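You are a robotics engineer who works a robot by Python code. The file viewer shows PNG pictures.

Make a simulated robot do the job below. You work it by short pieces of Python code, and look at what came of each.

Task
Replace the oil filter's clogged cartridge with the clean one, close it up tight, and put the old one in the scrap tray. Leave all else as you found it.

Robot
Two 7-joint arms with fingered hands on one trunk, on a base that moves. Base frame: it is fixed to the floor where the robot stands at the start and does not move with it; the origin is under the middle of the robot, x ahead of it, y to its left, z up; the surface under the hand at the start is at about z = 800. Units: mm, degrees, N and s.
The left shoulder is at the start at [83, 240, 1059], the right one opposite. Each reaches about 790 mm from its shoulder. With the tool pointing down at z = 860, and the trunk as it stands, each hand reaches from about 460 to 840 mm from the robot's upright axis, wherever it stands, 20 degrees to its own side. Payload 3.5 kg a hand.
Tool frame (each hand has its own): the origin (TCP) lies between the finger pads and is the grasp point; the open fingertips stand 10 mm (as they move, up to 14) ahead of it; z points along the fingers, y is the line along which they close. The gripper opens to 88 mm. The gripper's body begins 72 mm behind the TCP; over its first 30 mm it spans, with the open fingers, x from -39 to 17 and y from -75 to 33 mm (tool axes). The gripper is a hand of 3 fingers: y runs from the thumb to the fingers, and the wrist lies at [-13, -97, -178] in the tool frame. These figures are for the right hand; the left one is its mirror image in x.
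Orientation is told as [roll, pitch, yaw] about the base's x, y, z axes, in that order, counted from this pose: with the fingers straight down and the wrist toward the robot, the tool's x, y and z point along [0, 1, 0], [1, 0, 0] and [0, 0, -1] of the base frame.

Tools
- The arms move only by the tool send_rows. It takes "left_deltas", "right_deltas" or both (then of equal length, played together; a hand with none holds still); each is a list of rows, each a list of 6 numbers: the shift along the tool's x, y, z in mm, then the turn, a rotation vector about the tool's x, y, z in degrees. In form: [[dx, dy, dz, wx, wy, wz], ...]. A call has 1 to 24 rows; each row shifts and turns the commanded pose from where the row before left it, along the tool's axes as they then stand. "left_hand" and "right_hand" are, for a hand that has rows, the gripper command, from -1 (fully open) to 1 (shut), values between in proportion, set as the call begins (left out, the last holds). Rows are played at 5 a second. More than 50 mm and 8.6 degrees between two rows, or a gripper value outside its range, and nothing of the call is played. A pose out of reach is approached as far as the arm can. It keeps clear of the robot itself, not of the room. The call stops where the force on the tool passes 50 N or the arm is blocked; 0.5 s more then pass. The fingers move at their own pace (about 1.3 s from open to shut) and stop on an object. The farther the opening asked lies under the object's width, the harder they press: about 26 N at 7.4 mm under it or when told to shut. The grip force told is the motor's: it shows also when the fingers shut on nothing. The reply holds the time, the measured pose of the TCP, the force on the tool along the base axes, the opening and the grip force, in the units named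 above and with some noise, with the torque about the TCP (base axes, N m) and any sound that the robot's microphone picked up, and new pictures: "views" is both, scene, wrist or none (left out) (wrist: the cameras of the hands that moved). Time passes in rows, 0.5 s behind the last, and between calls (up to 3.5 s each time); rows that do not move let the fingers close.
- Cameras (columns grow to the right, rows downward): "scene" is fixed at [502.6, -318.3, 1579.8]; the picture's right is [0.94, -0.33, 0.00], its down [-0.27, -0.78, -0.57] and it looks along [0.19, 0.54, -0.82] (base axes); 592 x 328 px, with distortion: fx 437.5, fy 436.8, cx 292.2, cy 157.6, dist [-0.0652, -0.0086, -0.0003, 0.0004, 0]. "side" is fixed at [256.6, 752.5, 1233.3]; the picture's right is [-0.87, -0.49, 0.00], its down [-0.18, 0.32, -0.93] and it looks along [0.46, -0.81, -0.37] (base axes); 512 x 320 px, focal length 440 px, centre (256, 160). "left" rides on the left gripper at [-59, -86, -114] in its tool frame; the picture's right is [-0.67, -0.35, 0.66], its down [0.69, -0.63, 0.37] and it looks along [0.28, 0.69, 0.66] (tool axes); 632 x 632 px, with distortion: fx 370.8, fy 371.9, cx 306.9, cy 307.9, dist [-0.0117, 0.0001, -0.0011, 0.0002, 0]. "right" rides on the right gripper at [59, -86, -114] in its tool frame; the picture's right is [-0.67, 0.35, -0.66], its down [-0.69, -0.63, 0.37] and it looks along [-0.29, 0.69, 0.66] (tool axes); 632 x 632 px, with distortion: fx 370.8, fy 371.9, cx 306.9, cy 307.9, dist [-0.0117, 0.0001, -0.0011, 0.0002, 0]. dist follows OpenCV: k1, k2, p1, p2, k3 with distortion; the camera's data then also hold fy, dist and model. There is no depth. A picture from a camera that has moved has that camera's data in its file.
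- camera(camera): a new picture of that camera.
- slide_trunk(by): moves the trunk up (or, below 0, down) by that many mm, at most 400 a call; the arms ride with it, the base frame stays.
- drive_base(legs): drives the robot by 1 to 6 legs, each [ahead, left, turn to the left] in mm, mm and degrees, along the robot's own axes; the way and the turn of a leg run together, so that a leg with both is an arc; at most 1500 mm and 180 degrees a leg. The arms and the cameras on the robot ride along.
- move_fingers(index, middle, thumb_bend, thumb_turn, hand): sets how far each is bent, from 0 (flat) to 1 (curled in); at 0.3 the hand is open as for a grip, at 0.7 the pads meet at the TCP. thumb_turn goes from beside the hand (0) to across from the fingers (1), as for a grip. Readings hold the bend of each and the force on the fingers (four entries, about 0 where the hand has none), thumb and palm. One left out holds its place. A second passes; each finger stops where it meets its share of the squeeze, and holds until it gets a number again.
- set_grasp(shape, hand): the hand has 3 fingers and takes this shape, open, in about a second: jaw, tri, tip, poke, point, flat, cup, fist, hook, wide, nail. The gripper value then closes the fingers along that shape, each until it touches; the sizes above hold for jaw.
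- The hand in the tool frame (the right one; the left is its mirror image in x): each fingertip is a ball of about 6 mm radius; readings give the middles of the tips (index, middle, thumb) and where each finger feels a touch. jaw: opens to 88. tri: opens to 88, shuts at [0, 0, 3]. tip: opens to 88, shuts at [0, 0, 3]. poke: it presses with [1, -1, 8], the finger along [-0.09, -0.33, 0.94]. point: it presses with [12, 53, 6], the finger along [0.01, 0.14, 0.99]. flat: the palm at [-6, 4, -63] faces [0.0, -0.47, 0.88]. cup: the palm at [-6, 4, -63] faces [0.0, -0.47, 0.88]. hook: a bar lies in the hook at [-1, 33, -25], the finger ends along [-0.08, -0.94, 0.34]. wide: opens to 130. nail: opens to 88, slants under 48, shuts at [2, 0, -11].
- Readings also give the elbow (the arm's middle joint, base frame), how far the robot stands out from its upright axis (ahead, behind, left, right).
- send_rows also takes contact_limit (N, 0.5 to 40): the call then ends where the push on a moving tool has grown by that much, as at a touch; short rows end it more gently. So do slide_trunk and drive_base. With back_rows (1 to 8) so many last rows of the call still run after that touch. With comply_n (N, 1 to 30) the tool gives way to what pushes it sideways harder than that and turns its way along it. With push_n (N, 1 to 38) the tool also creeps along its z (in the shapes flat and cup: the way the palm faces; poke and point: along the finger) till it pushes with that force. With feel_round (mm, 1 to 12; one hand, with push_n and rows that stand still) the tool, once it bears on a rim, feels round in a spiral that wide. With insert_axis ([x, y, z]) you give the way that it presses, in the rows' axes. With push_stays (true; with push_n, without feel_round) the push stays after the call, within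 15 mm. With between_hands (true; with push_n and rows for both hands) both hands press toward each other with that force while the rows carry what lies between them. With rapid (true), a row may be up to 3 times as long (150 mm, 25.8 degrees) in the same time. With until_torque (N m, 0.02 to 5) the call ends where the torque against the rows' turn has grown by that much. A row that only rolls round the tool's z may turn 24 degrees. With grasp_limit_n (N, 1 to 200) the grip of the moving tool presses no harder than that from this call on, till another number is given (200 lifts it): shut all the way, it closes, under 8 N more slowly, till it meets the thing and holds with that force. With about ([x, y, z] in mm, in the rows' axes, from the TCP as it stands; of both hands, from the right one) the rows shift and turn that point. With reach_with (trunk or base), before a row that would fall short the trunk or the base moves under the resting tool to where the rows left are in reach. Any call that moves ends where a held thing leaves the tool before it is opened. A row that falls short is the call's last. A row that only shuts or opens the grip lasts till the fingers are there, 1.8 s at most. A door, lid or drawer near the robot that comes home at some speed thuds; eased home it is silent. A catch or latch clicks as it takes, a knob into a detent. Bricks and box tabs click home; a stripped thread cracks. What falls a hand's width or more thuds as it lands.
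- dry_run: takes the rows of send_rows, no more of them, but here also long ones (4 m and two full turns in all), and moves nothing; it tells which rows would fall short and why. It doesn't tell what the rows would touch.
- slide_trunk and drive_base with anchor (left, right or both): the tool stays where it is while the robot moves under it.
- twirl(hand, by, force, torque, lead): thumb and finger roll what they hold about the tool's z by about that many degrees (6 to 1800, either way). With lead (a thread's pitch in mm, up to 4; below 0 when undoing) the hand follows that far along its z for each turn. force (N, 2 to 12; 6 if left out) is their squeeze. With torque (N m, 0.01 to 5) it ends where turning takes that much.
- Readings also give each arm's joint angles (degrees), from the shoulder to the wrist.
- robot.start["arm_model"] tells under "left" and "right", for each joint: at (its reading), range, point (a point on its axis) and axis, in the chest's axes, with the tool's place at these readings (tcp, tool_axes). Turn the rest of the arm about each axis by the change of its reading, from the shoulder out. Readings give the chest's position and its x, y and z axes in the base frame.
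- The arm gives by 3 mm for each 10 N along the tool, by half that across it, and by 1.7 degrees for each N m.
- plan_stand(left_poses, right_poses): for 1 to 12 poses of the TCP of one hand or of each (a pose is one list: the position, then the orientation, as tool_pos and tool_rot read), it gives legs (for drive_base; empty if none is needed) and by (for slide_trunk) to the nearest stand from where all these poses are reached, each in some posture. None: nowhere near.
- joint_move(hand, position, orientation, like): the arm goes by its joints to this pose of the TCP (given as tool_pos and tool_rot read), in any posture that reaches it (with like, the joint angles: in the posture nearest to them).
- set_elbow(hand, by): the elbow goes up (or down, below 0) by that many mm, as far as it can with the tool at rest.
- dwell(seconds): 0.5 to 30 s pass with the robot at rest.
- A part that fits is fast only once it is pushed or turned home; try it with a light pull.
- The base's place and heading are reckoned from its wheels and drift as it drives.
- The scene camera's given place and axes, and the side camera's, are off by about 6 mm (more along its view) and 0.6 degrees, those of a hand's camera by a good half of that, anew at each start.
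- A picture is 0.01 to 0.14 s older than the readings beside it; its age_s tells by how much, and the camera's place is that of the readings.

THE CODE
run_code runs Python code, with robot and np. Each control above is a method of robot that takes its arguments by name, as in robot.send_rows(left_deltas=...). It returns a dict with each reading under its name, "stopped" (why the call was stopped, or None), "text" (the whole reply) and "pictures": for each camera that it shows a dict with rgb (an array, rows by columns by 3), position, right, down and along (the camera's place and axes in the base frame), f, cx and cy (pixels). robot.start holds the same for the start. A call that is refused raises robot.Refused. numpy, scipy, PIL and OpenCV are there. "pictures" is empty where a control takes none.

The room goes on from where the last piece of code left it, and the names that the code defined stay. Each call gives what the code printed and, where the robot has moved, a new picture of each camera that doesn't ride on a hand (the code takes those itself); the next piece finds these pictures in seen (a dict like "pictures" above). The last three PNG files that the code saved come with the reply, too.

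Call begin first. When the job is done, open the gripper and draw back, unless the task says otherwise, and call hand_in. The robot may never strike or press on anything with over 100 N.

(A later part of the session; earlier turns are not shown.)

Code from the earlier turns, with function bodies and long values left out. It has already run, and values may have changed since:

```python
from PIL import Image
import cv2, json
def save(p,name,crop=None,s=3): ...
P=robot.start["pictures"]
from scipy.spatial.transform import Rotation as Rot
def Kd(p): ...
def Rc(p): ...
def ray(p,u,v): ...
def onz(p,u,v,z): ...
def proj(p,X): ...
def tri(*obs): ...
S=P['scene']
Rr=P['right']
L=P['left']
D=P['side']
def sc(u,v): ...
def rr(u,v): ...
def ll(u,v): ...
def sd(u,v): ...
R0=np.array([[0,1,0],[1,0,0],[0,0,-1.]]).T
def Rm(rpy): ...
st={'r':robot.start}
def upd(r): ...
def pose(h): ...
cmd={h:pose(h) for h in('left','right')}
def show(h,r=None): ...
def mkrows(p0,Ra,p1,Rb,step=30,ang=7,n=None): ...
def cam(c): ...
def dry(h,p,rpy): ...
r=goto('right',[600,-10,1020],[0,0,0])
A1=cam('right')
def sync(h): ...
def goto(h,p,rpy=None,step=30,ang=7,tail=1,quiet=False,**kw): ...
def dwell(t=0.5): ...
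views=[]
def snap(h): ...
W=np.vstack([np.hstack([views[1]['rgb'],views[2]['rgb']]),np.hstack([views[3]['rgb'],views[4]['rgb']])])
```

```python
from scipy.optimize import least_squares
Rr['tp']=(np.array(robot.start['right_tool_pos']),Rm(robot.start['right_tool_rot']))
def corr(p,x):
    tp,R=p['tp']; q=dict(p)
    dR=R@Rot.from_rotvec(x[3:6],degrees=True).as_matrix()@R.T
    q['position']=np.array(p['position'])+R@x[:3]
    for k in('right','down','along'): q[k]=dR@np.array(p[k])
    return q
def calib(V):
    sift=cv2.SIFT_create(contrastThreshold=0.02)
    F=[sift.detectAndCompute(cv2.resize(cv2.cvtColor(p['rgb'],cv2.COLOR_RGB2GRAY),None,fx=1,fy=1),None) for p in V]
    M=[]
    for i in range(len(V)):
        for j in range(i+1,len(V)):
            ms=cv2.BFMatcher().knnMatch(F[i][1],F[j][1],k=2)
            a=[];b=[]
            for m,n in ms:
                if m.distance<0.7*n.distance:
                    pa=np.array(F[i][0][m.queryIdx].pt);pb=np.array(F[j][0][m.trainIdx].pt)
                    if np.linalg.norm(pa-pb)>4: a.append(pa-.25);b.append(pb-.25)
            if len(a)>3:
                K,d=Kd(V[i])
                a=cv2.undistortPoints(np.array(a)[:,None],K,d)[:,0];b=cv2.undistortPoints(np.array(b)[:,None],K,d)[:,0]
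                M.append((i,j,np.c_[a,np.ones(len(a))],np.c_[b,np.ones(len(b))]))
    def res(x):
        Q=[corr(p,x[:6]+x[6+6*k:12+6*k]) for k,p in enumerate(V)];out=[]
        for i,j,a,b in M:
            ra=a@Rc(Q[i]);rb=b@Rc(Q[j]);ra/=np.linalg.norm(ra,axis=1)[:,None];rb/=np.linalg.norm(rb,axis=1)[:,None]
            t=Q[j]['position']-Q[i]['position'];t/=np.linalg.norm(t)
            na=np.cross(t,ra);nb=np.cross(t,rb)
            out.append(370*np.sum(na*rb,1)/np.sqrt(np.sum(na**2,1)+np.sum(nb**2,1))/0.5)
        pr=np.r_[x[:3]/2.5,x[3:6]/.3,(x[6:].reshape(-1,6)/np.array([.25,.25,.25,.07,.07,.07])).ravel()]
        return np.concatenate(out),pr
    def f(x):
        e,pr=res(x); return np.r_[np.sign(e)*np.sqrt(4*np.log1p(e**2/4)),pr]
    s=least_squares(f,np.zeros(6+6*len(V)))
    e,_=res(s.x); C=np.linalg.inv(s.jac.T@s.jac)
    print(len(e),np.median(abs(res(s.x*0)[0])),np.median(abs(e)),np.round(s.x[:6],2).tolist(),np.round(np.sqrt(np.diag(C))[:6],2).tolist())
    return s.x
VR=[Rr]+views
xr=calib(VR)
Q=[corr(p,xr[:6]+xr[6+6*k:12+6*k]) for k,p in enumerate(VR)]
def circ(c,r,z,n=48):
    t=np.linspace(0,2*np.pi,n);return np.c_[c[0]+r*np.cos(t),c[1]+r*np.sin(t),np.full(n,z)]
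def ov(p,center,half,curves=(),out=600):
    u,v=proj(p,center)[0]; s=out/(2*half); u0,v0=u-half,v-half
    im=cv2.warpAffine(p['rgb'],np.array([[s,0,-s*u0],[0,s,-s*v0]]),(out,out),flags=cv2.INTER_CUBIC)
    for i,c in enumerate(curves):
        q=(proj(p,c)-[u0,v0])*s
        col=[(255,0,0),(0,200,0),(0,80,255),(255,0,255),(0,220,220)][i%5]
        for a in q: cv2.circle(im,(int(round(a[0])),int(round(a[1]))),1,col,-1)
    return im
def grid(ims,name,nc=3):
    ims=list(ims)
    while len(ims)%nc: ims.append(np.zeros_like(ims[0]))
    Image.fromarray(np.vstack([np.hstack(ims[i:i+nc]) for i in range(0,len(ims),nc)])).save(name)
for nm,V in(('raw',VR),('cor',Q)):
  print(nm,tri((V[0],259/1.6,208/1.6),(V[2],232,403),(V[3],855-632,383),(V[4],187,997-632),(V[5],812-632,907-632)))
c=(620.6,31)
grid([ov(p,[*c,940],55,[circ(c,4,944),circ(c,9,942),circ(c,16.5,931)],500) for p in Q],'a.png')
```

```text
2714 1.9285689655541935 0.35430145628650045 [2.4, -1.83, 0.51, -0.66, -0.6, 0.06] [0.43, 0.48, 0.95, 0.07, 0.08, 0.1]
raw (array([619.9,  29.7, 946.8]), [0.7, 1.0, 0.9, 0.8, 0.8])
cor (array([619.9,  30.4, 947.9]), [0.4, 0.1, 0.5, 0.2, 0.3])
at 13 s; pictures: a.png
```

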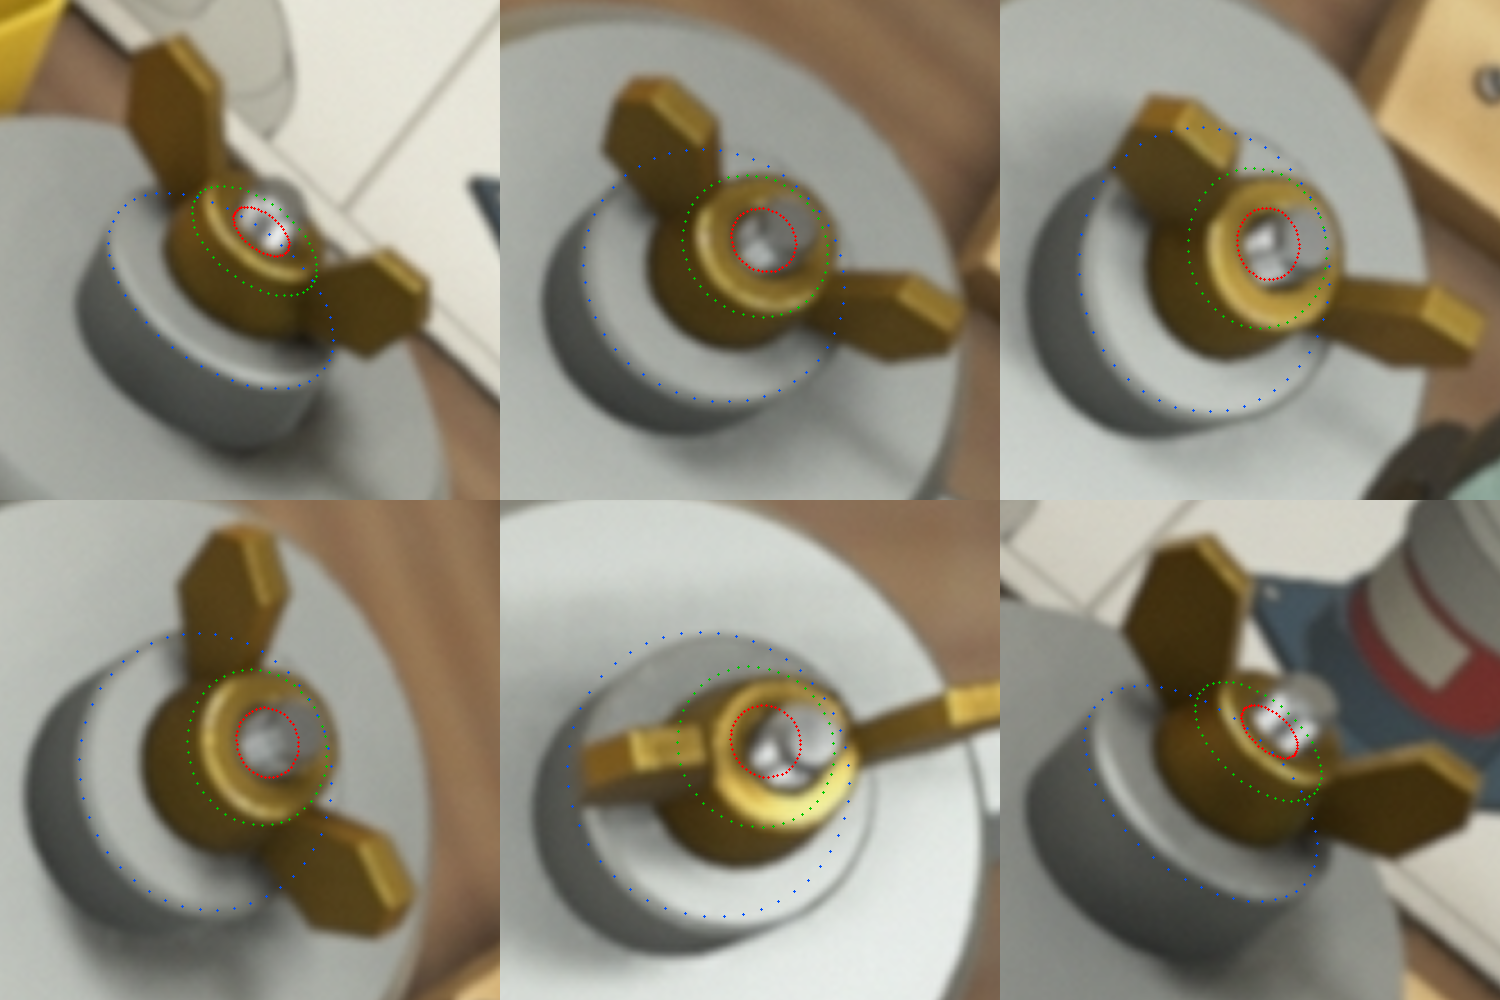

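```python
def tp_(p,center,half,out,U,V):
    u,v=proj(p,center)[0]; s=out/(2*half); return (p,u-half+(U%out)/s,v-half+(V%out)/s)
def T(i,U,V): return tp_(Q[i],[620.6,31,940],55,500,U,V)
print('tip',tri(T(0,279,198),T(1,789,226),T(2,1303,236),T(3,295,738),T(4,803,735),T(5,1308,698)))
print('hubtop',tri(T(1,768,245),T(2,1276,255),T(3,268,747),T(4,785,754)))
print('wingL',tri(T(0,180,38),T(1,665,82),T(2,1180,104),T(3,243,530),T(4,635,752),T(5,1207,540)))
print('wingR',tri(T(0,425,288),T(1,958,314),T(2,1476,329),T(3,402,897),T(5,1475,783)))
c=(620.3,29.7)
cv=[circ(c,4,950,24),circ(c,8,944.5),circ(c,9.5,933),circ(c,17,933),circ(c,17,921),circ(c,38,921),circ(c,44,900,80),circ(c,44,875,80),circ(c,40,825,80)]
grid([ov(p,[*c,905],125,cv,600) for p in Q],'a.png')
```

```text
tip (array([619.4,  30.6, 951.8]), [0.3, 0.2, 0.4, 0.7, 0.3, 0.2])
hubtop (array([618.5,  30.5, 947. ]), [0.2, 0.1, 0.2, 0.2])
wingL (array([617.6,  51.8, 959. ]), [1.1, 1.0, 1.0, 1.6, 0.9, 0.8])
wingR (array([621.6,   9.7, 958.2]), [0.3, 0.2, 0.2, 0.3, 0.3])
at 13 s; pictures: a.png
```

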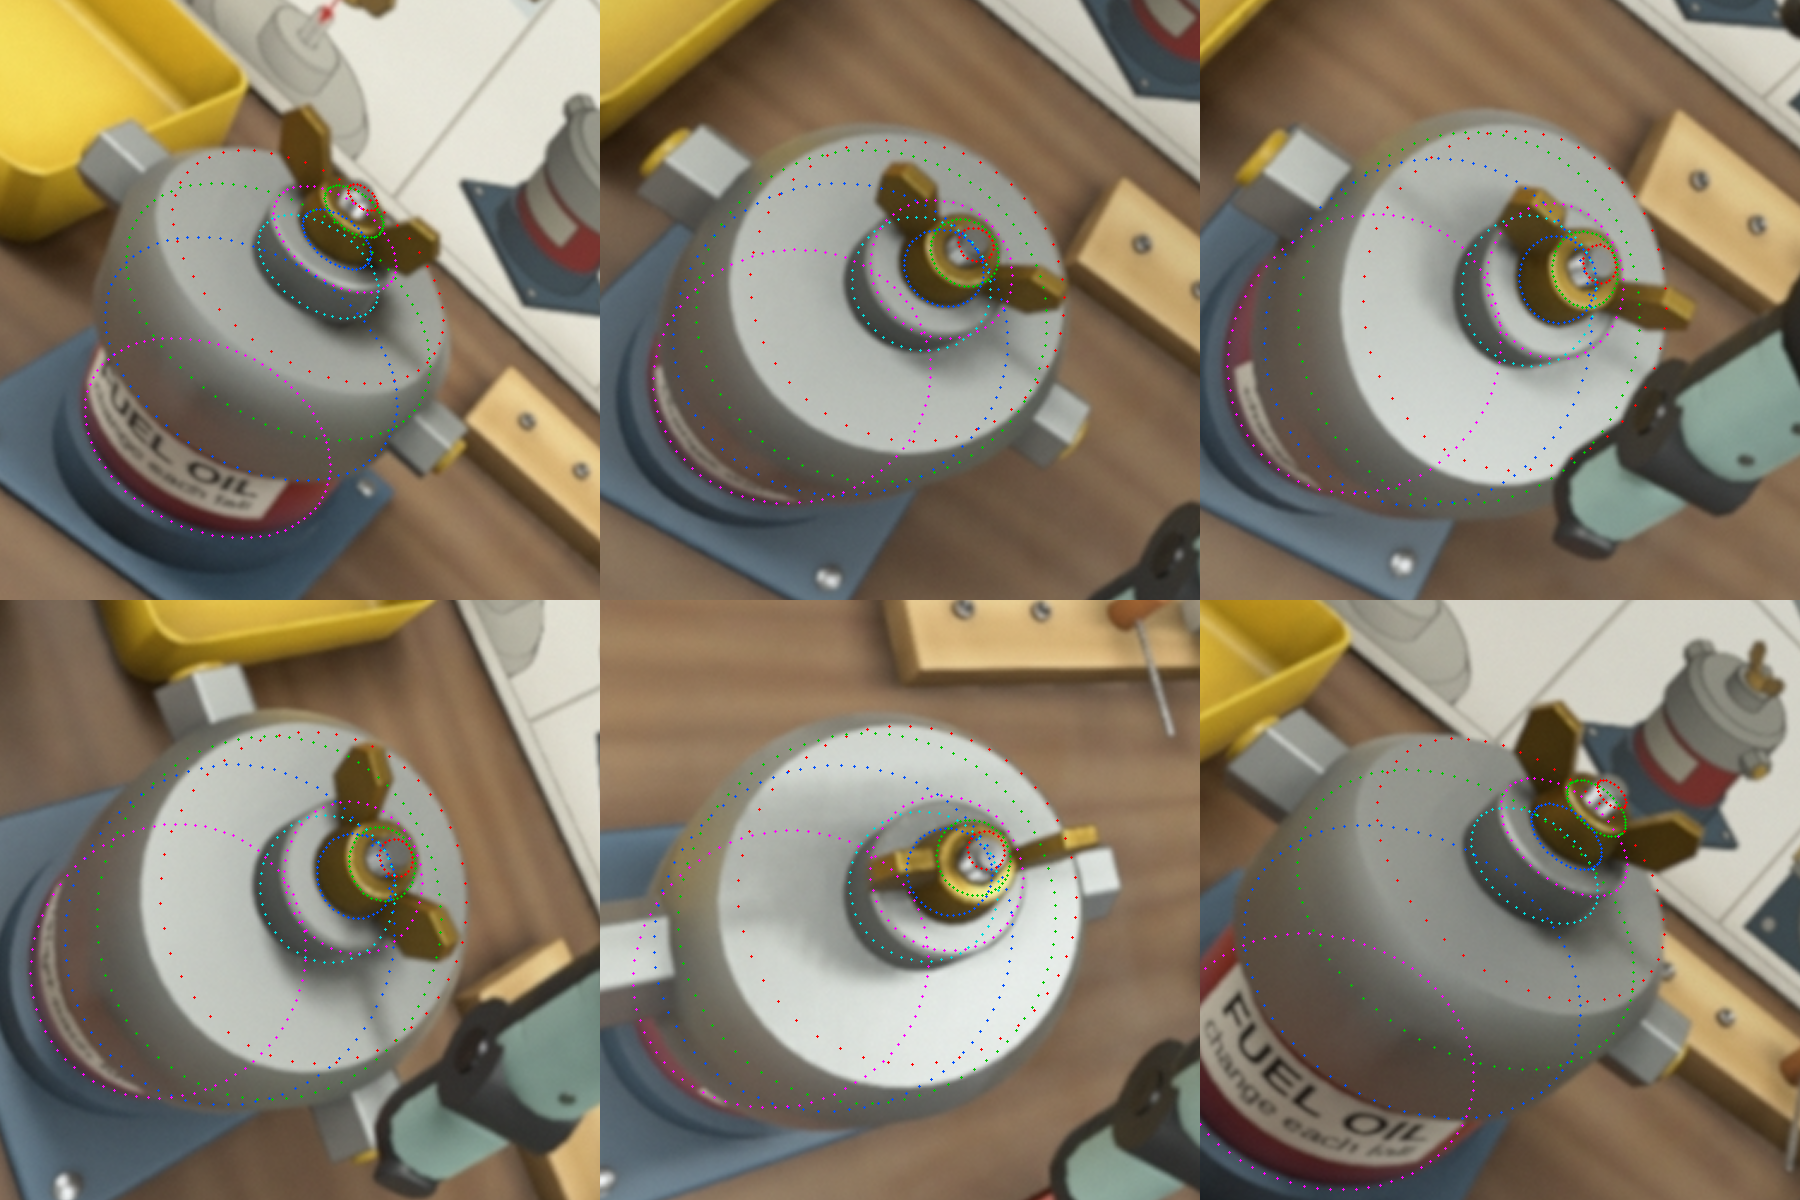

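```python
C=np.array([619.2,30.5])
goto('right',[*C,1000],[0,0,0])
for sgn in(1,-1):
    r=robot.dry_run(right_deltas=[[0,0,55,0,0,0]]+[[0,0,0,0,0,10*sgn]]*20); print(sgn,r['text'])
print(st['r']['text'])
```

```text
right t 14.5 pos [616.4, 28.6, 1001.3] rot [-0.1, 0.2, 0.2] F [-0.3, 0.9, 0.8] T [0.0, -0.04, -0.01] gap 87.6 grip 0.0 stop None
1 right hand would fall short: row 9, 10, 11, 12, 13, 14, 15, 16, 17, 18, 19, 20, 21 (row 9: the arm would meet the robot's body; short by 0.0 mm and 10.0 degrees; no clear posture reaches the last pose from here; it does with the base 100.0 mm ahead and 0.0 to the left and the trunk moved by -150.0; with reach_with the robot looks for a place from which the rows are in reach)
right fingertips at the last pose, as now bent (base frame): [[570.0, 43.0, 944.0], [574.0, 56.0, 943.0], [665.0, 14.0, 944.0]]
-1 right hand would fall short: row 6, 7, 8, 9, 10, 11, 12, 13, 14, 15, 16, 17, 18, 19, 20, 21 (row 6: joint 7 at its end (1 is at the shoulder); short by 0.0 mm and 5.0 degrees; no clear posture reaches the last pose from here; it does with the base 200.0 mm ahead and 0.0 to the left; with reach_with the robot looks for a place from which the rows are in reach)
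right fingertips at the last pose, as now bent (base frame): [[574.0, 9.0, 944.0], [568.0, 22.0, 943.0], [665.0, 48.0, 944.0]]
time_s: 14.5
left_tool_pos: [415.6, 375.1, 1018.8]
left_tool_rot: [-0.2, 0.1, 0.2]
left_ft_force: [0.5, 0.3, 0.5]
left_wrist_torque: [0.0, -0.02, 0.0]
left_finger_gap: 87.9
left_grip_force: 0.1
left_shape: jaw
left_bend: [0.3, 0.3, 0.3, 0.97]
left_finger forces: [0.0, 0.1, 0.0, 0.0, 0.0, 0.0]
left_fingertips: [[-4.5, 48.6, 2.0], [8.8, 50.9, 2.4], [0.0, -49.7, 0.4]]
left_joint angles: [1.8, 89.8, 43.4, 128.2, 118.2, -103.5, 71.0]
left_elbow: [109.2, 538.3, 1070.9]
right_tool_pos: [616.4, 28.6, 1001.3]
right_tool_rot: [-0.1, 0.2, 0.2]
right_ft_force: [-0.3, 0.9, 0.8]
right_wrist_torque: [0.0, -0.04, -0.01]
right_finger_gap: 87.6
right_grip_force: 0.0
right_shape: jaw
right_bend: [0.3, 0.3, 0.3, 0.97]
right_finger forces: [0.1, 0.1, 0.1, 0.0, 0.0, 0.0]
right_fingertips: [[4.3, 48.5, 2.3], [-9.2, 49.9, 2.7], [-0.4, -49.8, 1.4]]
right_joint angles: [139.6, 30.7, -114.4, 78.5, -99.6, 64.8, -122.0]
right_elbow: [354.3, -208.4, 1257.3]
right joints allow a turn about the tool's z of: [40.0, -40.0]
trunk travel left (down, up): [-150.0, 305.0]
robot x, y, heading: [0.7, 2.8, 0.0]
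stands out: [682.0, 234.0, 608.0, 294.0]
chest position: [46.3, 1.9, 1068.6]
chest axes: [[0.9698, -0.0004, -0.2438], [0.0, 1.0, -0.0014], [0.2438, 0.0013, 0.9698]]
at 14 s; pictures: scene, side
```

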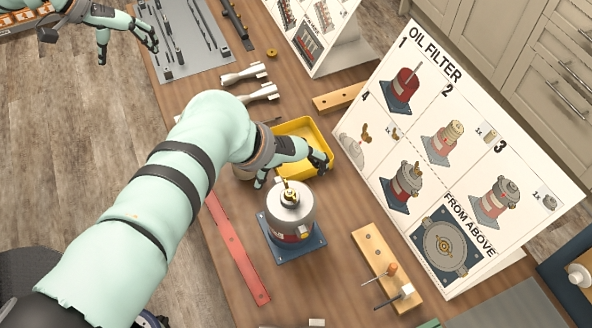

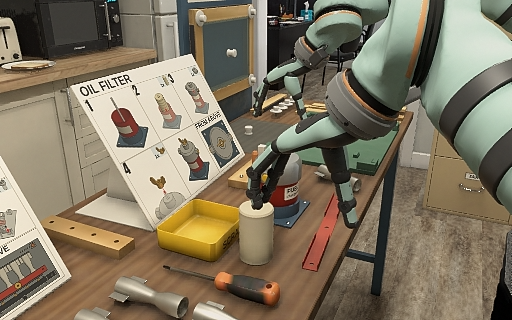

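```python
AM=robot.start['arm_model']
def fk(h,q,r=None):
    r=r or st['r'];m=AM[h];p=np.array(m['tcp'],float);R=np.array(m['tool_axes']).T;pts=[np.array(x,float) for x in m['point']]
    for i in range(6,-1,-1):
        a=np.array(m['axis'][i]);a=a/np.linalg.norm(a);d=Rot.from_rotvec(a*np.radians(q[i]-m['at'][i])).as_matrix();o=np.array(m['point'][i])
        p=o+d@(p-o);R=d@R
        for j in range(i+1,7): pts[j]=o+d@(pts[j]-o)
    Cx=np.array(r['chest axes']).T;cp=np.array(r['chest position'])
    return cp+Cx@p,Cx@R,[cp+Cx@x for x in pts]
print(fk('right',st['r']['right_joint angles'])[:2],fk('left',st['r']['left_joint angles'])[:2])
def ik(h,p,R,q0):
    lo,hi=np.array(AM[h]['range']).T
    def f(q):
        a,b,_=fk(h,q);return np.r_[a-p,Rot.from_matrix(b.T@R).as_rotvec(degrees=True)*3,(q-q0)*0.01]
    s=least_squares(f,np.clip(q0,lo+3.1,hi-3.1),bounds=(lo+3,hi-3),max_nfev=25);return s.x,np.linalg.norm(s.fun[:6])
import time
t0=time.time()
rng=np.random.default_rng(0)
for h,y0 in(('right',25),('left',-20)):
  lo,hi=np.array(AM[h]['range']).T
  for dx in(0,100):
    p=np.array([C[0]-dx,C[1],945]);n=0
    for k in range(14):
        q,e=ik(h,p,Rm([0,0,y0]),rng.uniform(lo,hi)*.8)
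        if e>1: continue
        out=[]
        for sg in(-1,1):
            qq=q;y=y0
            for j in range(10):
                q2,e=ik(h,p,Rm([0,0,y+15*sg]),qq)
                if e>1 or abs(q2-qq).max()>40: break
                qq=q2;y+=15*sg
            out.append(y)
        print(h,dx,q.round(),out,fk(h,q)[2][3].round())
        if time.time()-t0>100: break
```

```text
(array([ 614.7,   28.9, 1004.8]), array([[-0.,  1.,  0.],
       [ 1.,  0., -0.],
       [-0.,  0., -1.]])) (array([ 413.1,  374.6, 1022.1]), array([[-0.,  1.,  0.],
       [ 1.,  0.,  0.],
       [ 0.,  0., -1.]]))
right 0 [  93.   30.  -54.   82. -152.   94. -166.] [-65, 40] [ 405. -266. 1048.]
right 0 [  78.  -20.   17.   81.   28. -123.   33.] [-65, 100] [324. -75. 937.]
right 0 [  78.  -20.   17.   81.   28. -123.   33.] [-65, 100] [324. -75. 937.]
right 0 [ 111.   38.  -82.   82. -125.   70. -149.] [-65, 40] [ 400. -274. 1138.]
right 0 [ 124.   37. -102.   82. -107.   54. -141.] [-65, 40] [ 386. -256. 1194.]
right 0 [ 124.   37. -102.   82. -108.   54. -141.] [-65, 40] [ 386. -256. 1193.]
right 0 [  77.    3.  -13.   81.   60. -122.   57.] [-65, 100] [ 371. -171.  942.]
right 0 [ 98.  33. -62.  82.  87. -87.  70.] [-65, 100] [ 406. -273. 1075.]
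right 0 [  77.    4.  -15.   81.   61. -122.   58.] [-65, 100] [ 373. -176.  944.]
right 100 [  67.    0.  -18.  106.   78. -152.   85.] [-65, 145] [ 342. -170.  895.]
right 100 [  64.  -17.   -5.  105.   59. -155.   68.] [10, 145] [299. -99. 883.]
right 100 [ 147.   35. -125.  107.   93.  -36.   92.] [-65, 145] [ 328. -227. 1292.]
right 100 [  77.   21.  -36.  106.   86. -130.   92.] [-65, 145] [ 385. -252.  959.]
right 100 [  69.    5.  -22.  106.   80. -148.   88.] [-65, 145] [ 354. -190.  905.]
right 100 [  77.   21.  -36.  106.   86. -130.   92.] [-65, 145] [ 385. -252.  959.]
left 0 [ 146.   32. -141.   89.  123.  -23.   55.] [-110, 70] [ 337.  217. 1280.]
left 0 [ 89.  38. -50.  89.  85. -98.  74.] [-110, 70] [ 396.  314. 1039.]
left 0 [ 90.  39. -52.  89.  85. -96.  74.] [-110, 70] [ 396.  316. 1045.]
left 0 [ 94.  42. -60.  89.  87. -89.  74.] [-110, 70] [ 395.  323. 1071.]
left 0 [ 88.  37. -49.  89.  84. -99.  74.] [-110, 70] [ 396.  312. 1035.]
left 0 [ 125.   46. -106.   90. -109.   53. -136.] [-35, 85] [ 374.  300. 1207.]
left 0 [ 74. -17.  19.  88. 117. 130. 121.] [-110, 40] [327.  94. 923.]
left 0 [ 140.   38. -130.   89.  -87.   33. -132.] [-35, 85] [ 351.  251. 1261.]
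left 100 [118.  54. -91. 115.  90. -73.  96.] [-140, 70] [ 366.  348. 1186.]
left 100 [121.  54. -95. 115.  89. -69.  96.] [-140, 70] [ 362.  344. 1199.]
left 100 [ 129.   53. -105.  115.   89.  -61.   96.] [-140, 70] [ 353.  331. 1228.]
left 100 [ 130.   53. -105.  115. -124.   61. -116.] [-50, 130] [ 352.  330. 1230.]
left 100 [  65.   11.  -18.  113.   92. -160.   98.] [-140, 70] [350. 227. 893.]
left 100 [  66.   14.  -20.  113.   91. -156.   97.] [-140, 70] [354. 239. 900.]
left 100 [  79.   37.  -42.  114.   91. -121.   96.] [-140, 70] [383. 328. 995.]
at 14 s; pictures: none, as the robot has not moved
```

```python
print('table edge',onz(S,171,146,800),onz(S,236,325,800))
goto('right',[560,-60,1090],[0,0,0])
goto('right',[480,-200,1130],[0,0,0])
q,e=ik('right',np.array([480,-200,1130.]),Rm([0,0,0]),np.array([110,45,-80,115,88,-75,90.]));print(q,e,fk('right',q)[2][3])
r=upd(robot.joint_move(hand='right',position=[480,-200,1130],orientation=[0,0,0],like=[float(x) for x in q]));print(r['text'])
```

```text
table edge [438.4 310.1 800. ] [ 473.1 -109.3  800. ]
right t 16.2 pos [560.3, -59.6, 1091.3] rot [-0.1, 0.1, 0.2] F [-0.8, 0.4, 0.1] T [0.01, 0.03, 0.02] gap 87.6 grip 0.0 stop None
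right t 18.1 pos [481.6, -199.3, 1129.2] rot [-0.1, 0.1, 0.3] F [-0.1, -0.1, 0.1] T [0.03, 0.03, -0.01] gap 87.6 grip 0.0 stop None
[ 131.8   83.9  -78.6  117.   126.2 -103.    95.3] 0.0024093343918282074 [ 247.2 -454.1 1231.9]
time_s: 22.1
left_tool_pos: [416.0, 374.9, 1018.6]
left_tool_rot: [-0.2, 0.1, 0.2]
left_ft_force: [0.2, -0.3, 0.9]
left_wrist_torque: [0.03, -0.04, -0.03]
left_finger_gap: 87.9
left_grip_force: 0.0
left_shape: jaw
left_bend: [0.3, 0.3, 0.3, 0.97]
left_finger forces: [0.1, 0.0, 0.0, 0.1, 0.0, 0.0]
left_fingertips: [[-4.5, 48.6, 2.0], [8.8, 50.9, 2.4], [0.0, -49.7, 0.4]]
left_joint angles: [1.8, 89.8, 43.6, 127.9, 118.4, -103.6, 70.9]
left_elbow: [110.3, 540.2, 1072.9]
right_tool_pos: [479.4, -200.5, 1130.2]
right_tool_rot: [0.1, -0.2, 0.0]
right_ft_force: [0.6, -0.6, -0.1]
right_wrist_torque: [0.01, 0.01, 0.01]
right_finger_gap: 87.7
right_grip_force: 0.0
right_shape: jaw
right_bend: [0.3, 0.3, 0.3, 0.97]
right_finger forces: [0.0, 0.0, 0.0, 0.0, 0.1, 0.0]
right_fingertips: [[4.3, 48.5, 2.3], [-9.2, 49.9, 2.7], [-0.4, -49.8, 1.4]]
right_joint angles: [132.0, 84.5, -77.7, 117.4, 126.9, -103.7, 95.7]
right_elbow: [244.2, -457.5, 1231.6]
trunk travel left (down, up): [-150.0, 305.0]
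robot x, y, heading: [0.7, 2.8, 0.0]
stands out: [544.0, 234.0, 607.0, 521.0]
chest position: [46.9, -0.7, 1066.5]
chest axes: [[0.9695, -0.0001, -0.2452], [0.0, 1.0, -0.0005], [0.2452, 0.0005, 0.9695]]
at 22 s; pictures: scene, side
```

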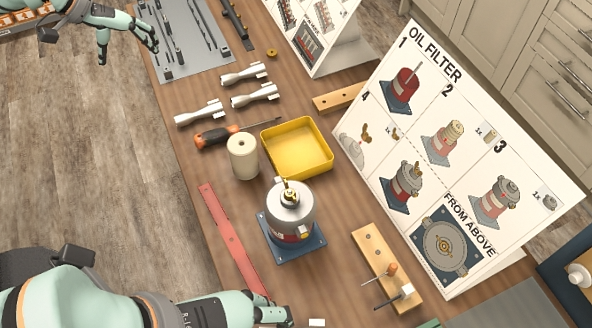

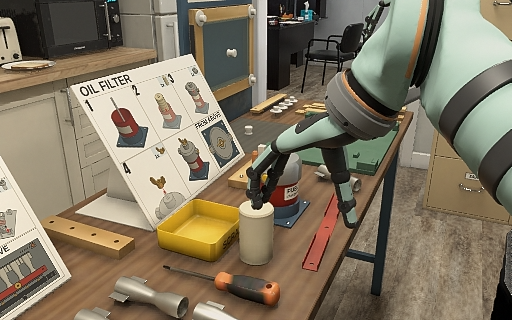

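```python
S0=seen['scene'];D0=seen['side']
r=upd(robot.drive_base(legs=[[100,0,0]]));print(r['text'])
dwell();sync('left');sync('right')
p0,Ra=cmd['right']
for sgn in(1,-1):
    r=robot.dry_run(right_deltas=mkrows(p0,Ra,[*C,1000],Rm([0,0,0]),80)+[[0,0,55,0,0,0]]+[[0,0,0,0,0,10*sgn]]*16); print(sgn,len(mkrows(p0,Ra,[*C,1000],Rm([0,0,0]),80))+1,r['text'])
```

```text
time_s: 23.9
left_tool_pos: [515.9, 375.3, 1018.8]
left_tool_rot: [-0.2, 0.1, 0.3]
left_ft_force: [-0.4, 0.1, 0.6]
left_wrist_torque: [-0.04, -0.06, 0.01]
left_finger_gap: 87.9
left_grip_force: 0.1
left_shape: jaw
left_bend: [0.3, 0.3, 0.3, 0.97]
left_finger forces: [0.0, 0.0, 0.0, 0.0, 0.0, 0.1]
left_fingertips: [[-4.5, 48.6, 2.0], [8.8, 50.9, 2.4], [0.0, -49.7, 0.4]]
left_joint angles: [1.8, 89.7, 43.8, 128.0, 118.5, -103.8, 71.0]
left_elbow: [208.0, 541.2, 1070.1]
right_tool_pos: [580.2, -200.8, 1131.4]
right_tool_rot: [0.0, -0.1, 0.1]
right_ft_force: [0.4, -0.5, 0.3]
right_wrist_torque: [0.03, 0.0, 0.01]
right_finger_gap: 87.7
right_grip_force: 0.0
right_shape: jaw
right_bend: [0.3, 0.3, 0.3, 0.97]
right_finger forces: [0.1, 0.1, 0.0, 0.0, 0.0, 0.0]
right_fingertips: [[4.3, 48.5, 2.3], [-9.2, 49.9, 2.7], [-0.4, -49.8, 1.4]]
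right_joint angles: [132.2, 84.3, -77.8, 117.3, 127.2, -103.9, 95.7]
right_elbow: [344.6, -455.5, 1228.9]
trunk travel left (down, up): [-150.0, 305.0]
robot x, y, heading: [97.5, 1.5, -0.1]
stands out: [543.0, 239.0, 607.0, 521.0]
chest position: [147.1, 1.5, 1066.8]
chest axes: [[0.9695, 0.0, -0.2452], [-0.0002, 1.0, -0.0006], [0.2452, 0.0006, 0.9695]]
1 5 right hand would fall short: row 13, 14, 15, 16, 17, 18, 19, 20, 21 (row 13: the arm would meet the robot's body; short by 0.0 mm and 12.0 degrees; the last pose is in reach with the trunk moved by -50.0 mm; with reach_with the robot looks for a place from which the rows are in reach)
right fingertips at the last pose, as now bent (base frame): [[573.0, 10.0, 943.0], [568.0, 23.0, 942.0], [665.0, 48.0, 945.0]]
-1 5 right hand would fall short: row 21 (row 21: joint 5 at its end (1 is at the shoulder); short by 2.0 mm and 6.0 degrees; another posture of the arm reaches the last pose; with reach_with the robot looks for a place from which the rows are in reach)
right fingertips at the last pose, as now bent (base frame): [[570.0, 43.0, 943.0], [574.0, 57.0, 942.0], [665.0, 14.0, 945.0]]
at 24 s; pictures: scene, side
```

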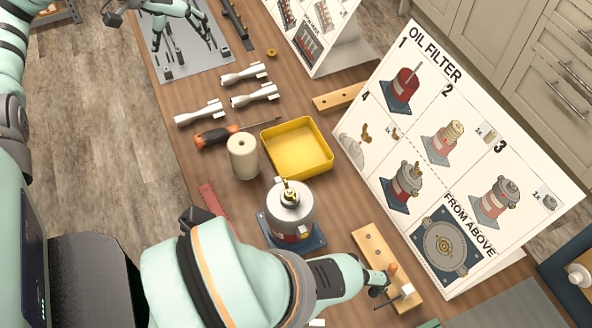

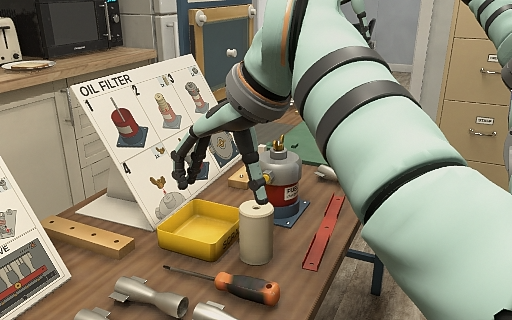

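```python
goto('right',[600,0,1060],[0,0,0])
views=[]
for p,o in [([*C,985],[0,0,5]),([*C,985],[0,0,65]),([*C,985],[0,0,125]),([*C,985],[0,0,-45])]:
    goto('right',p,o,quiet=True); snap('right'); show('right'); print(st['r']['right_joint angles'],st['r']['right_elbow'])
Q2=[corr(p,xr[:6]) for p in views]
cv=[circ(C,4,951.5,24),circ(C,8,946.5),circ(C,17,933.5)]
grid([ov(p,[*C,940],60,cv,600) for p in Q2],'a.png',2)
```

```text
right t 26.7 pos [597.2, 1.4, 1057.1] rot [0.0, 0.0, 0.0] F [-0.1, 0.0, -0.1] T [0.0, 0.01, -0.01] gap 87.7 grip 0.0 stop None
right t 28.4 pos [617.2, 30.4, 983.5] rot [0.0, -0.2, 5.1] F [0.7, 0.6, -0.3] T [-0.01, -0.02, 0.02] gap 87.7 grip 0.0 stop None
[124.0, 40.8, -86.0, 105.3, 101.8, -92.4, 117.9] [483.5, -273.7, 1202.4]
right t 31.0 pos [617.1, 30.8, 983.9] rot [0.1, -0.1, 65.1] F [-0.6, 0.4, -0.6] T [0.0, -0.02, 0.0] gap 87.7 grip 0.0 stop None
[103.8, 47.0, -65.3, 99.7, 111.4, -72.8, 32.9] [488.3, -330.5, 1120.2]
right t 34.0 pos [618.5, 30.7, 985.0] rot [-0.3, 0.0, 125.1] F [-0.9, -0.5, -0.6] T [0.0, 0.02, -0.01] gap 87.7 grip 0.1 stop None
[101.1, 31.3, -55.5, 68.6, 153.0, -109.6, -27.4] [505.4, -261.5, 1089.4]
right t 40.3 pos [618.1, 30.9, 985.4] rot [0.0, -0.2, -44.7] F [-0.3, 0.2, 0.0] T [0.02, 0.0, -0.02] gap 87.7 grip 0.1 stop None
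[141.6, 24.0, -105.8, 86.5, 135.4, -107.4, 161.1] [445.2, -169.2, 1256.7]
at 40 s; pictures: scene, side, a.png
```

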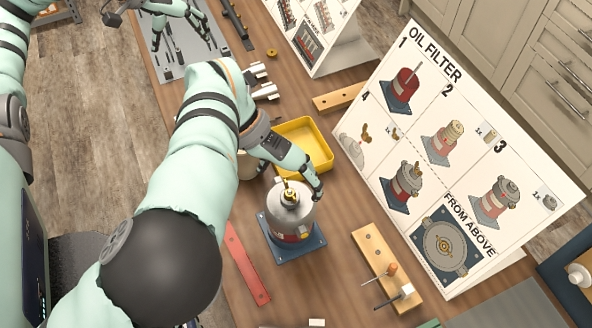

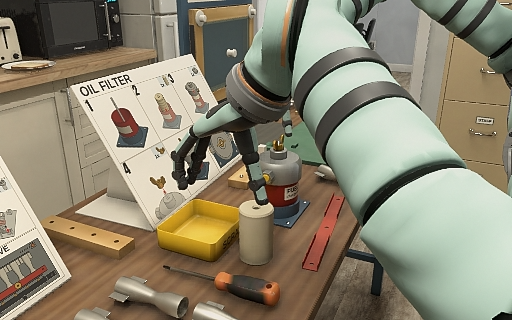

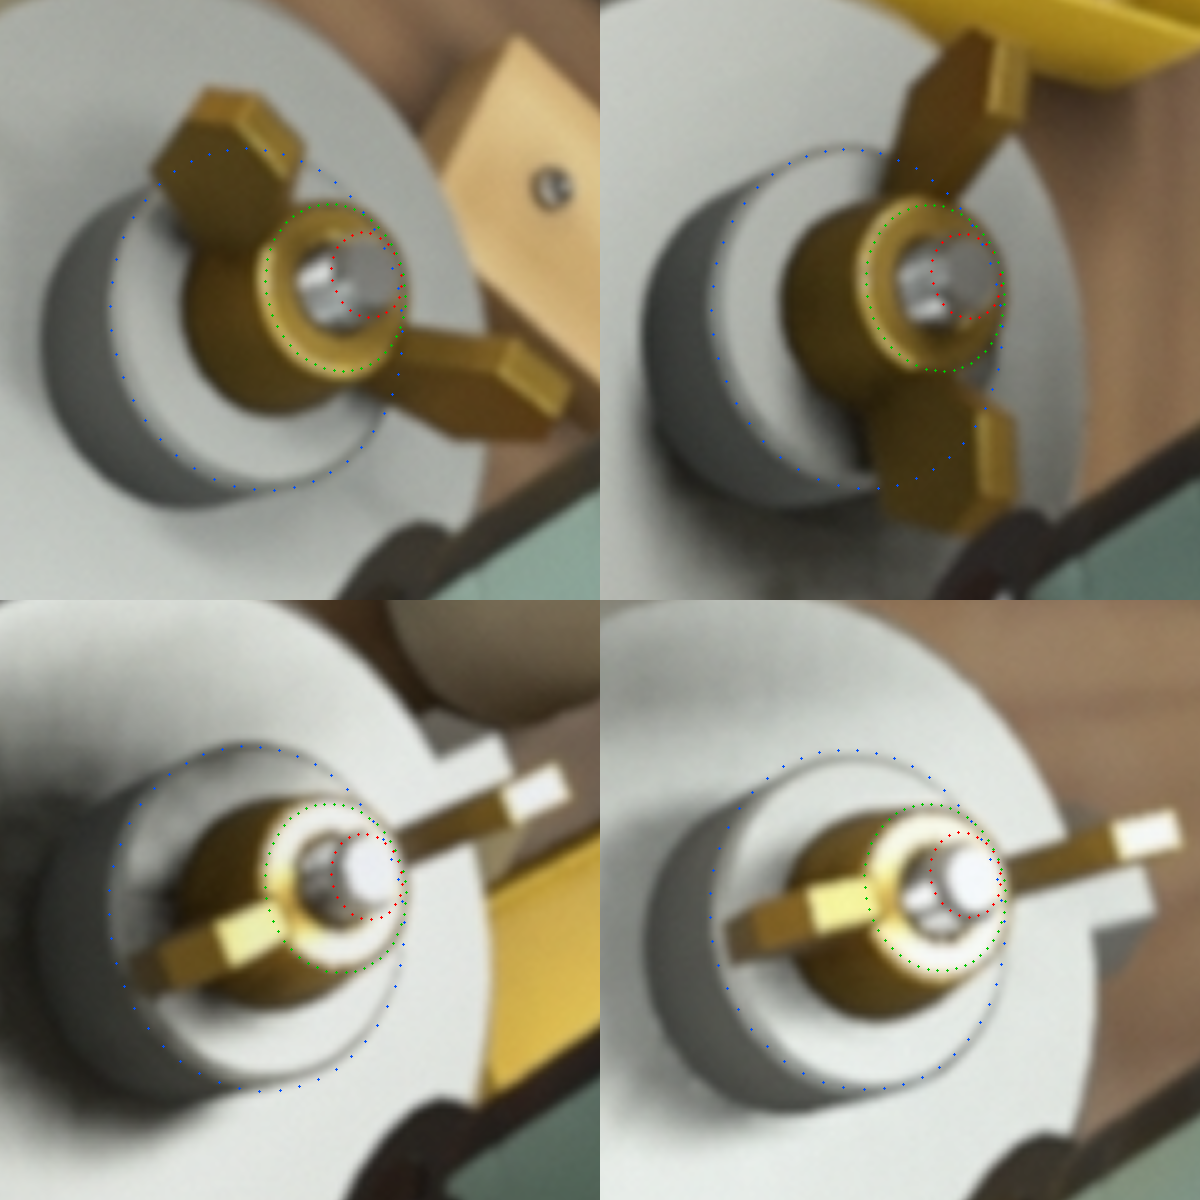

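```python
def T2(i,U,V): return tp_(Q2[i],[*C,940],60,600,U,V)
print('hub',tri(T2(0,332,290),T2(1,930,285),T2(2,336,883),T2(3,941,893)))
print('tip',tri(T2(0,369,276),T2(1,968,272),T2(2,373,869),T2(3,974,880)))
goto('right',[*C,985],[0,0,5])
def hand(h,g,n=3,**kw):
    r=upd(robot.send_rows(**{h+'_deltas':[[0]*6]*n,h+'_hand':g},**kw))
    if r['stopped']: sync(h)
    return r
def fing(h):
    r=st['r'];print('   gap',r[h+'_finger_gap'],'tips',r[h+'_fingertips'],'ff',r[h+'_finger forces'],'bend',r[h+'_bend'])
for g in(0.0,0.3,0.6,0.1):
    hand('right',g);print(g);fing('right')
    if g==0.6: p=snap('right');save(p,'a.png',None,1.6)
```

```text
hub (array([618.5,  30.5, 946.5]), [0.2, 0.1, 0.3, 0.3])
tip (array([618.6,  30.6, 952.6]), [0.1, 0.1, 0.2, 0.2])
right t 42.3 pos [618.2, 30.0, 985.9] rot [-0.2, -0.3, 5.2] F [0.5, -0.6, -0.8] T [-0.05, 0.01, -0.03] gap 87.7 grip 0.1 stop None
0.0
   gap 43.7 tips [[4.7, 27.4, 3.1], [-8.3, 28.2, 3.5], [0.0, -29.0, 2.2]] ff [0.0, 0.1, 0.0, 0.0, 0.0, 0.1] bend [0.5, 0.5, 0.5, 1.0]
0.3
   gap 29.3 tips [[4.7, 21.8, 3.9], [-9.0, 20.8, 3.6], [-0.5, -22.4, 2.4]] ff [0.0, 0.0, 0.1, 0.0, 0.1, 0.1] bend [0.56, 0.56, 0.57, 1.0]
0.6
   gap 15.8 tips [[4.6, 15.0, 3.3], [-9.0, 14.9, 3.8], [-0.3, -15.1, 3.7]] ff [0.1, 0.1, 0.0, 0.1, 0.0, 0.0] bend [0.62, 0.61, 0.64, 1.0]
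0.1
   gap 37.3 tips [[5.2, 24.7, 3.6], [-8.6, 25.6, 3.7], [-0.6, -26.5, 2.9]] ff [0.0, 0.0, 0.0, 0.1, 0.1, 0.1] bend [0.52, 0.52, 0.53, 1.0]
at 49 s; pictures: scene, side, a.png
```

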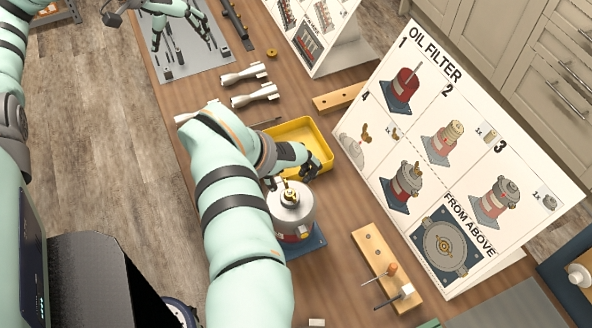

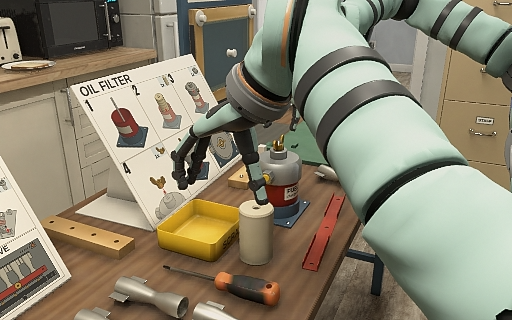

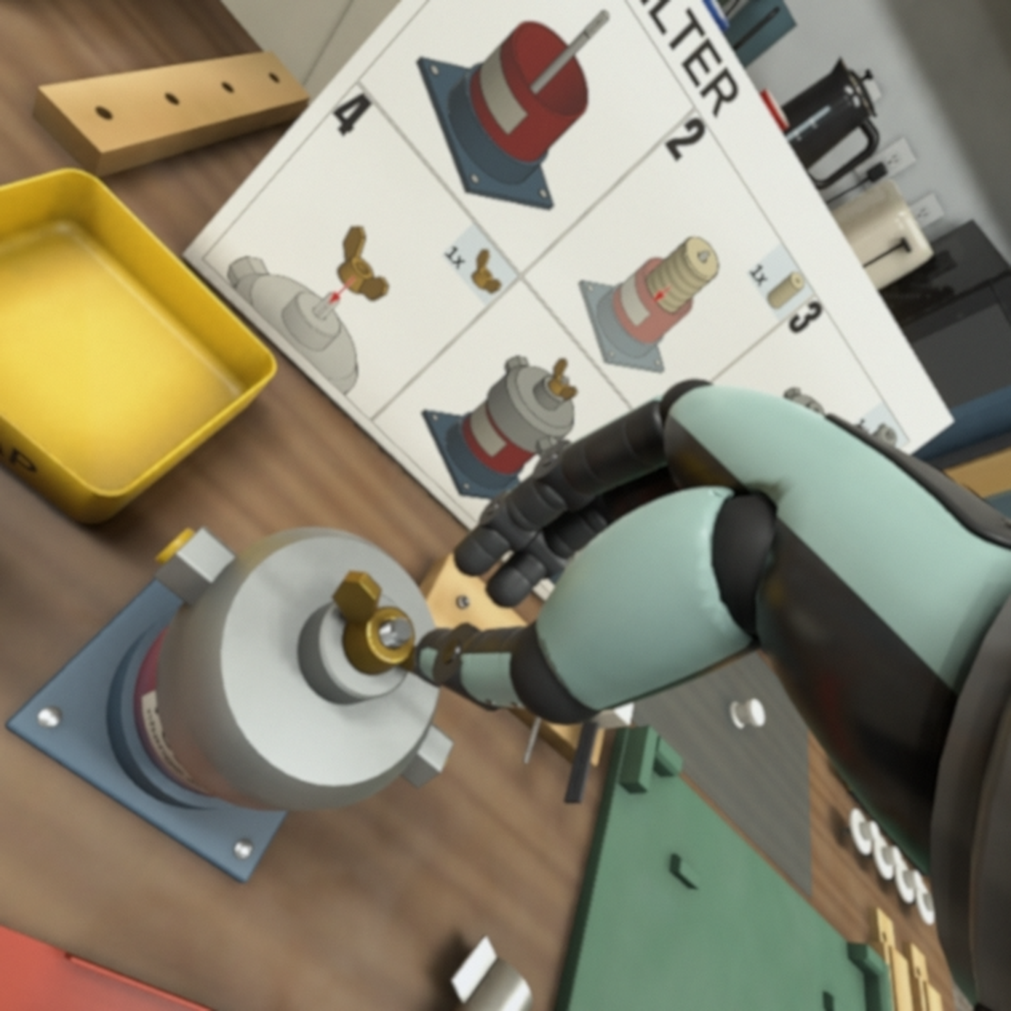

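```python
C=np.array([618.6,30.5])
def settle(h,p,rpy=None,it=2,tol=0.35):
    # correct the command by the measured error (free air only)
    for i in range(it):
        dwell(0.5);a,Ra=pose(h);e=np.array(p,float)-a
        dv=np.zeros(3) if rpy is None else Rot.from_matrix(Ra.T@Rm(rpy)).as_rotvec(degrees=True)
        if np.linalg.norm(e)<tol and np.linalg.norm(dv)<0.4: break
        r=upd(robot.send_rows(**{h+'_deltas':[[float(x) for x in np.r_[Ra.T@e,dv]],[0]*6]}))
    cmd[h]=(np.array(p,float),cmd[h][1] if rpy is None else Rm(rpy))
    show(h)
G=np.array([-1.3,-0.5,0])
def nutpos(yaw,z): return np.array([*C,z])-Rm([0,0,yaw])@G
goto('right',nutpos(5,970),[0,0,5]);settle('right',nutpos(5,970),[0,0,5])
goto('right',nutpos(5,945),[0,0,5],step=5,contact_limit=4);settle('right',nutpos(5,945),[0,0,5]);fing('right')
p=snap('right');save(p,'a.png',(170,230,470,530),3)
```

```text
right t 49.7 pos [617.5, 32.9, 971.0] rot [-0.2, -0.2, 5.0] F [0.5, 0.4, -0.7] T [-0.01, 0.0, 0.02] gap 37.3 grip 0.0 stop None
right t 51.8 pos [618.5, 31.7, 968.5] rot [0.0, 0.1, 5.0] F [0.3, -1.3, 0.5] T [0.03, -0.01, 0.05] gap 37.3 grip 0.1 stop None
right t 53.2 pos [618.4, 31.8, 943.0] rot [0.0, 0.2, 5.0] F [0.8, 0.7, -0.9] T [0.0, 0.02, -0.01] gap 37.3 grip 0.0 stop None
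right t 55.4 pos [620.2, 32.0, 945.1] rot [0.0, 0.1, 5.0] F [-0.3, -0.2, 0.3] T [0.01, -0.04, 0.01] gap 37.3 grip 0.0 stop None
   gap 37.3 tips [[5.2, 24.7, 3.6], [-8.6, 25.6, 3.7], [-0.6, -26.5, 2.9]] ff [0.0, 0.0, 0.0, 0.0, 0.0, 0.1] bend [0.52, 0.52, 0.53, 1.0]
at 56 s; pictures: scene, side, a.png
```

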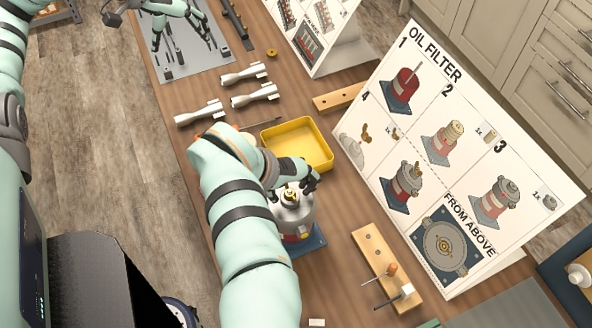

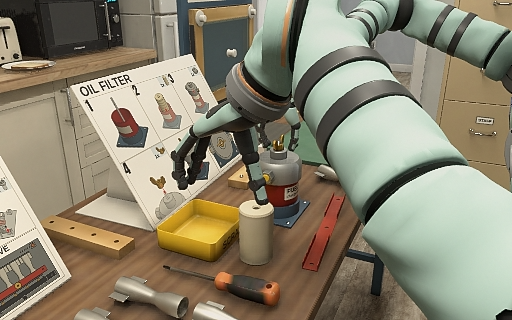

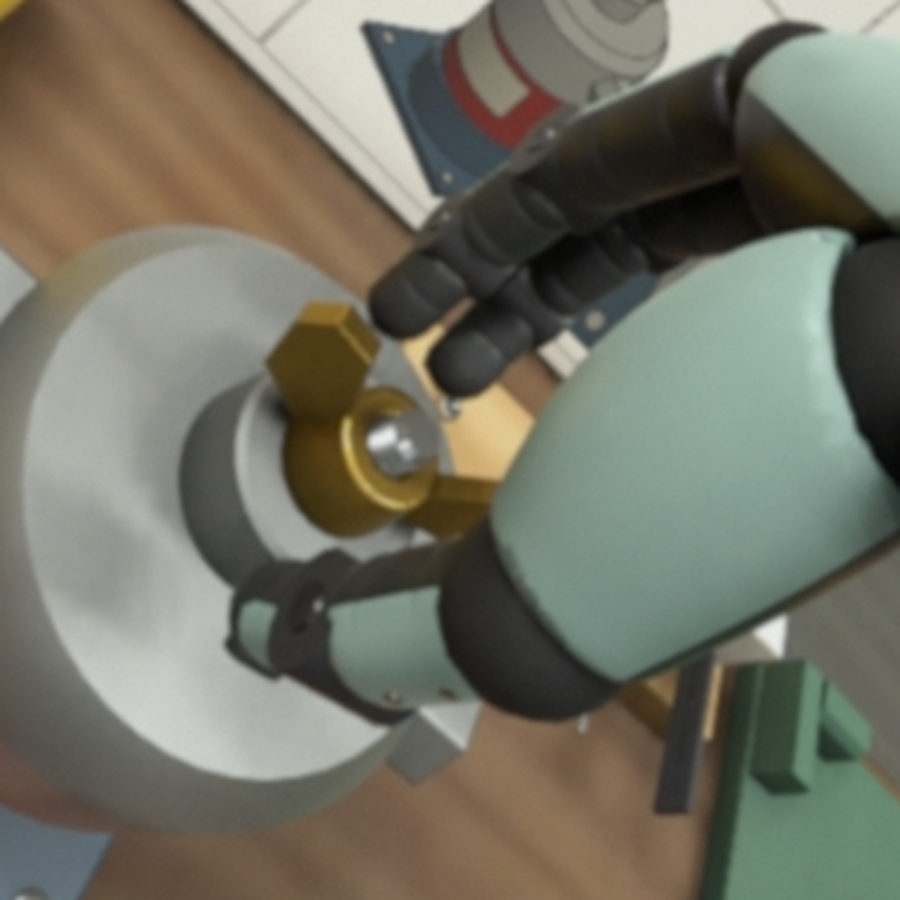

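```python
def tipsW(h):
    a,R=pose(h);return a+np.array(st['r'][h+'_fingertips'])@R.T
def sph(c,p,r=6):
    d=c-p['position'];d/=np.linalg.norm(d);u=np.cross(d,[0,0,1]);u/=np.linalg.norm(u);v=np.cross(d,u);t=np.linspace(0,2*np.pi,30)
    return c+r*(np.outer(np.cos(t),u)+np.outer(np.sin(t),v))
q=corr(p,xr[:6]);im0=ov(q,[*C,940],100,[sph(c,q) for c in tipsW('right')]+[circ(C,8,946.5),circ(C,17,933.5)],700)
hand('right',1,n=5);dwell(0.5);show('right');fing('right');print(st['r']['text'])
p=snap('right');q=corr(p,xr[:6]);im1=ov(q,[*C,940],100,[sph(c,q) for c in tipsW('right')]+[circ(C,8,946.5),circ(C,17,933.5)],700)
grid([im0,im1],'a.png',2)
```

```text
right t 58.9 pos [615.9, 35.1, 945.3] rot [0.1, 0.3, 5.2] F [-4.5, 8.7, -0.5] T [0.04, -0.02, 0.02] gap 12.8 grip 26.1 stop None
   gap 12.8 tips [[6.5, 6.9, 2.6], [-8.8, 13.0, 1.4], [2.3, -8.7, 0.0]] ff [18.3, 11.6, 0.0, 0.0, 20.3, 0.1] bend [0.7, 0.65, 0.65, 1.0]
time_s: 58.9
left_tool_pos: [516.9, 376.0, 1019.2]
left_tool_rot: [-0.3, 0.1, 0.3]
left_ft_force: [0.0, 0.2, -0.3]
left_mean force: [0.27, -0.19, -0.12]
left_wrist_torque: [-0.02, -0.02, 0.05]
left_finger_gap: 87.9
left_grip_force: 0.0
left_shape: jaw
left_bend: [0.3, 0.3, 0.3, 0.97]
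left_finger forces: [0.1, 0.0, 0.0, 0.0, 0.1, 0.0]
left_fingertips: [[-4.5, 48.6, 2.0], [8.8, 50.9, 2.4], [0.0, -49.7, 0.4]]
left_joint angles: [1.9, 90.0, 43.0, 128.1, 118.0, -103.2, 71.0]
left_elbow: [209.7, 540.9, 1076.0]
right_tool_pos: [615.9, 35.1, 945.3]
right_tool_rot: [0.1, 0.3, 5.2]
right_ft_force: [-4.5, 8.7, -0.5]
right_mean force: [-4.36, 8.46, 0.21]
right_wrist_torque: [0.04, -0.02, 0.02]
right_finger_gap: 12.8
right_grip_force: 26.1
right_shape: jaw
right_bend: [0.7, 0.65, 0.65, 1.0]
right_finger forces: [18.3, 11.6, 0.0, 0.0, 20.3, 0.1]
right_fingertips: [[6.5, 6.9, 2.6], [-8.8, 13.0, 1.4], [2.3, -8.7, 0.0]]
right_touch: [[4.0, 6.6, 3.3], [-7.6, 9.7, 2.5], [1.4, -5.7, 0.8]]
right_joint angles: [120.7, 39.0, -89.0, 106.2, 96.0, -89.1, 120.1]
right_elbow: [488.4, -271.0, 1185.7]
trunk travel left (down, up): [-150.0, 305.0]
robot x, y, heading: [97.3, 1.6, -0.1]
stands out: [565.0, 239.0, 610.0, 323.0]
chest position: [145.9, 3.8, 1068.3]
chest axes: [[0.9702, -0.0005, -0.2425], [-0.0003, 1.0, -0.0033], [0.2425, 0.0033, 0.9701]]
at 59 s; pictures: scene, side, a.png
```

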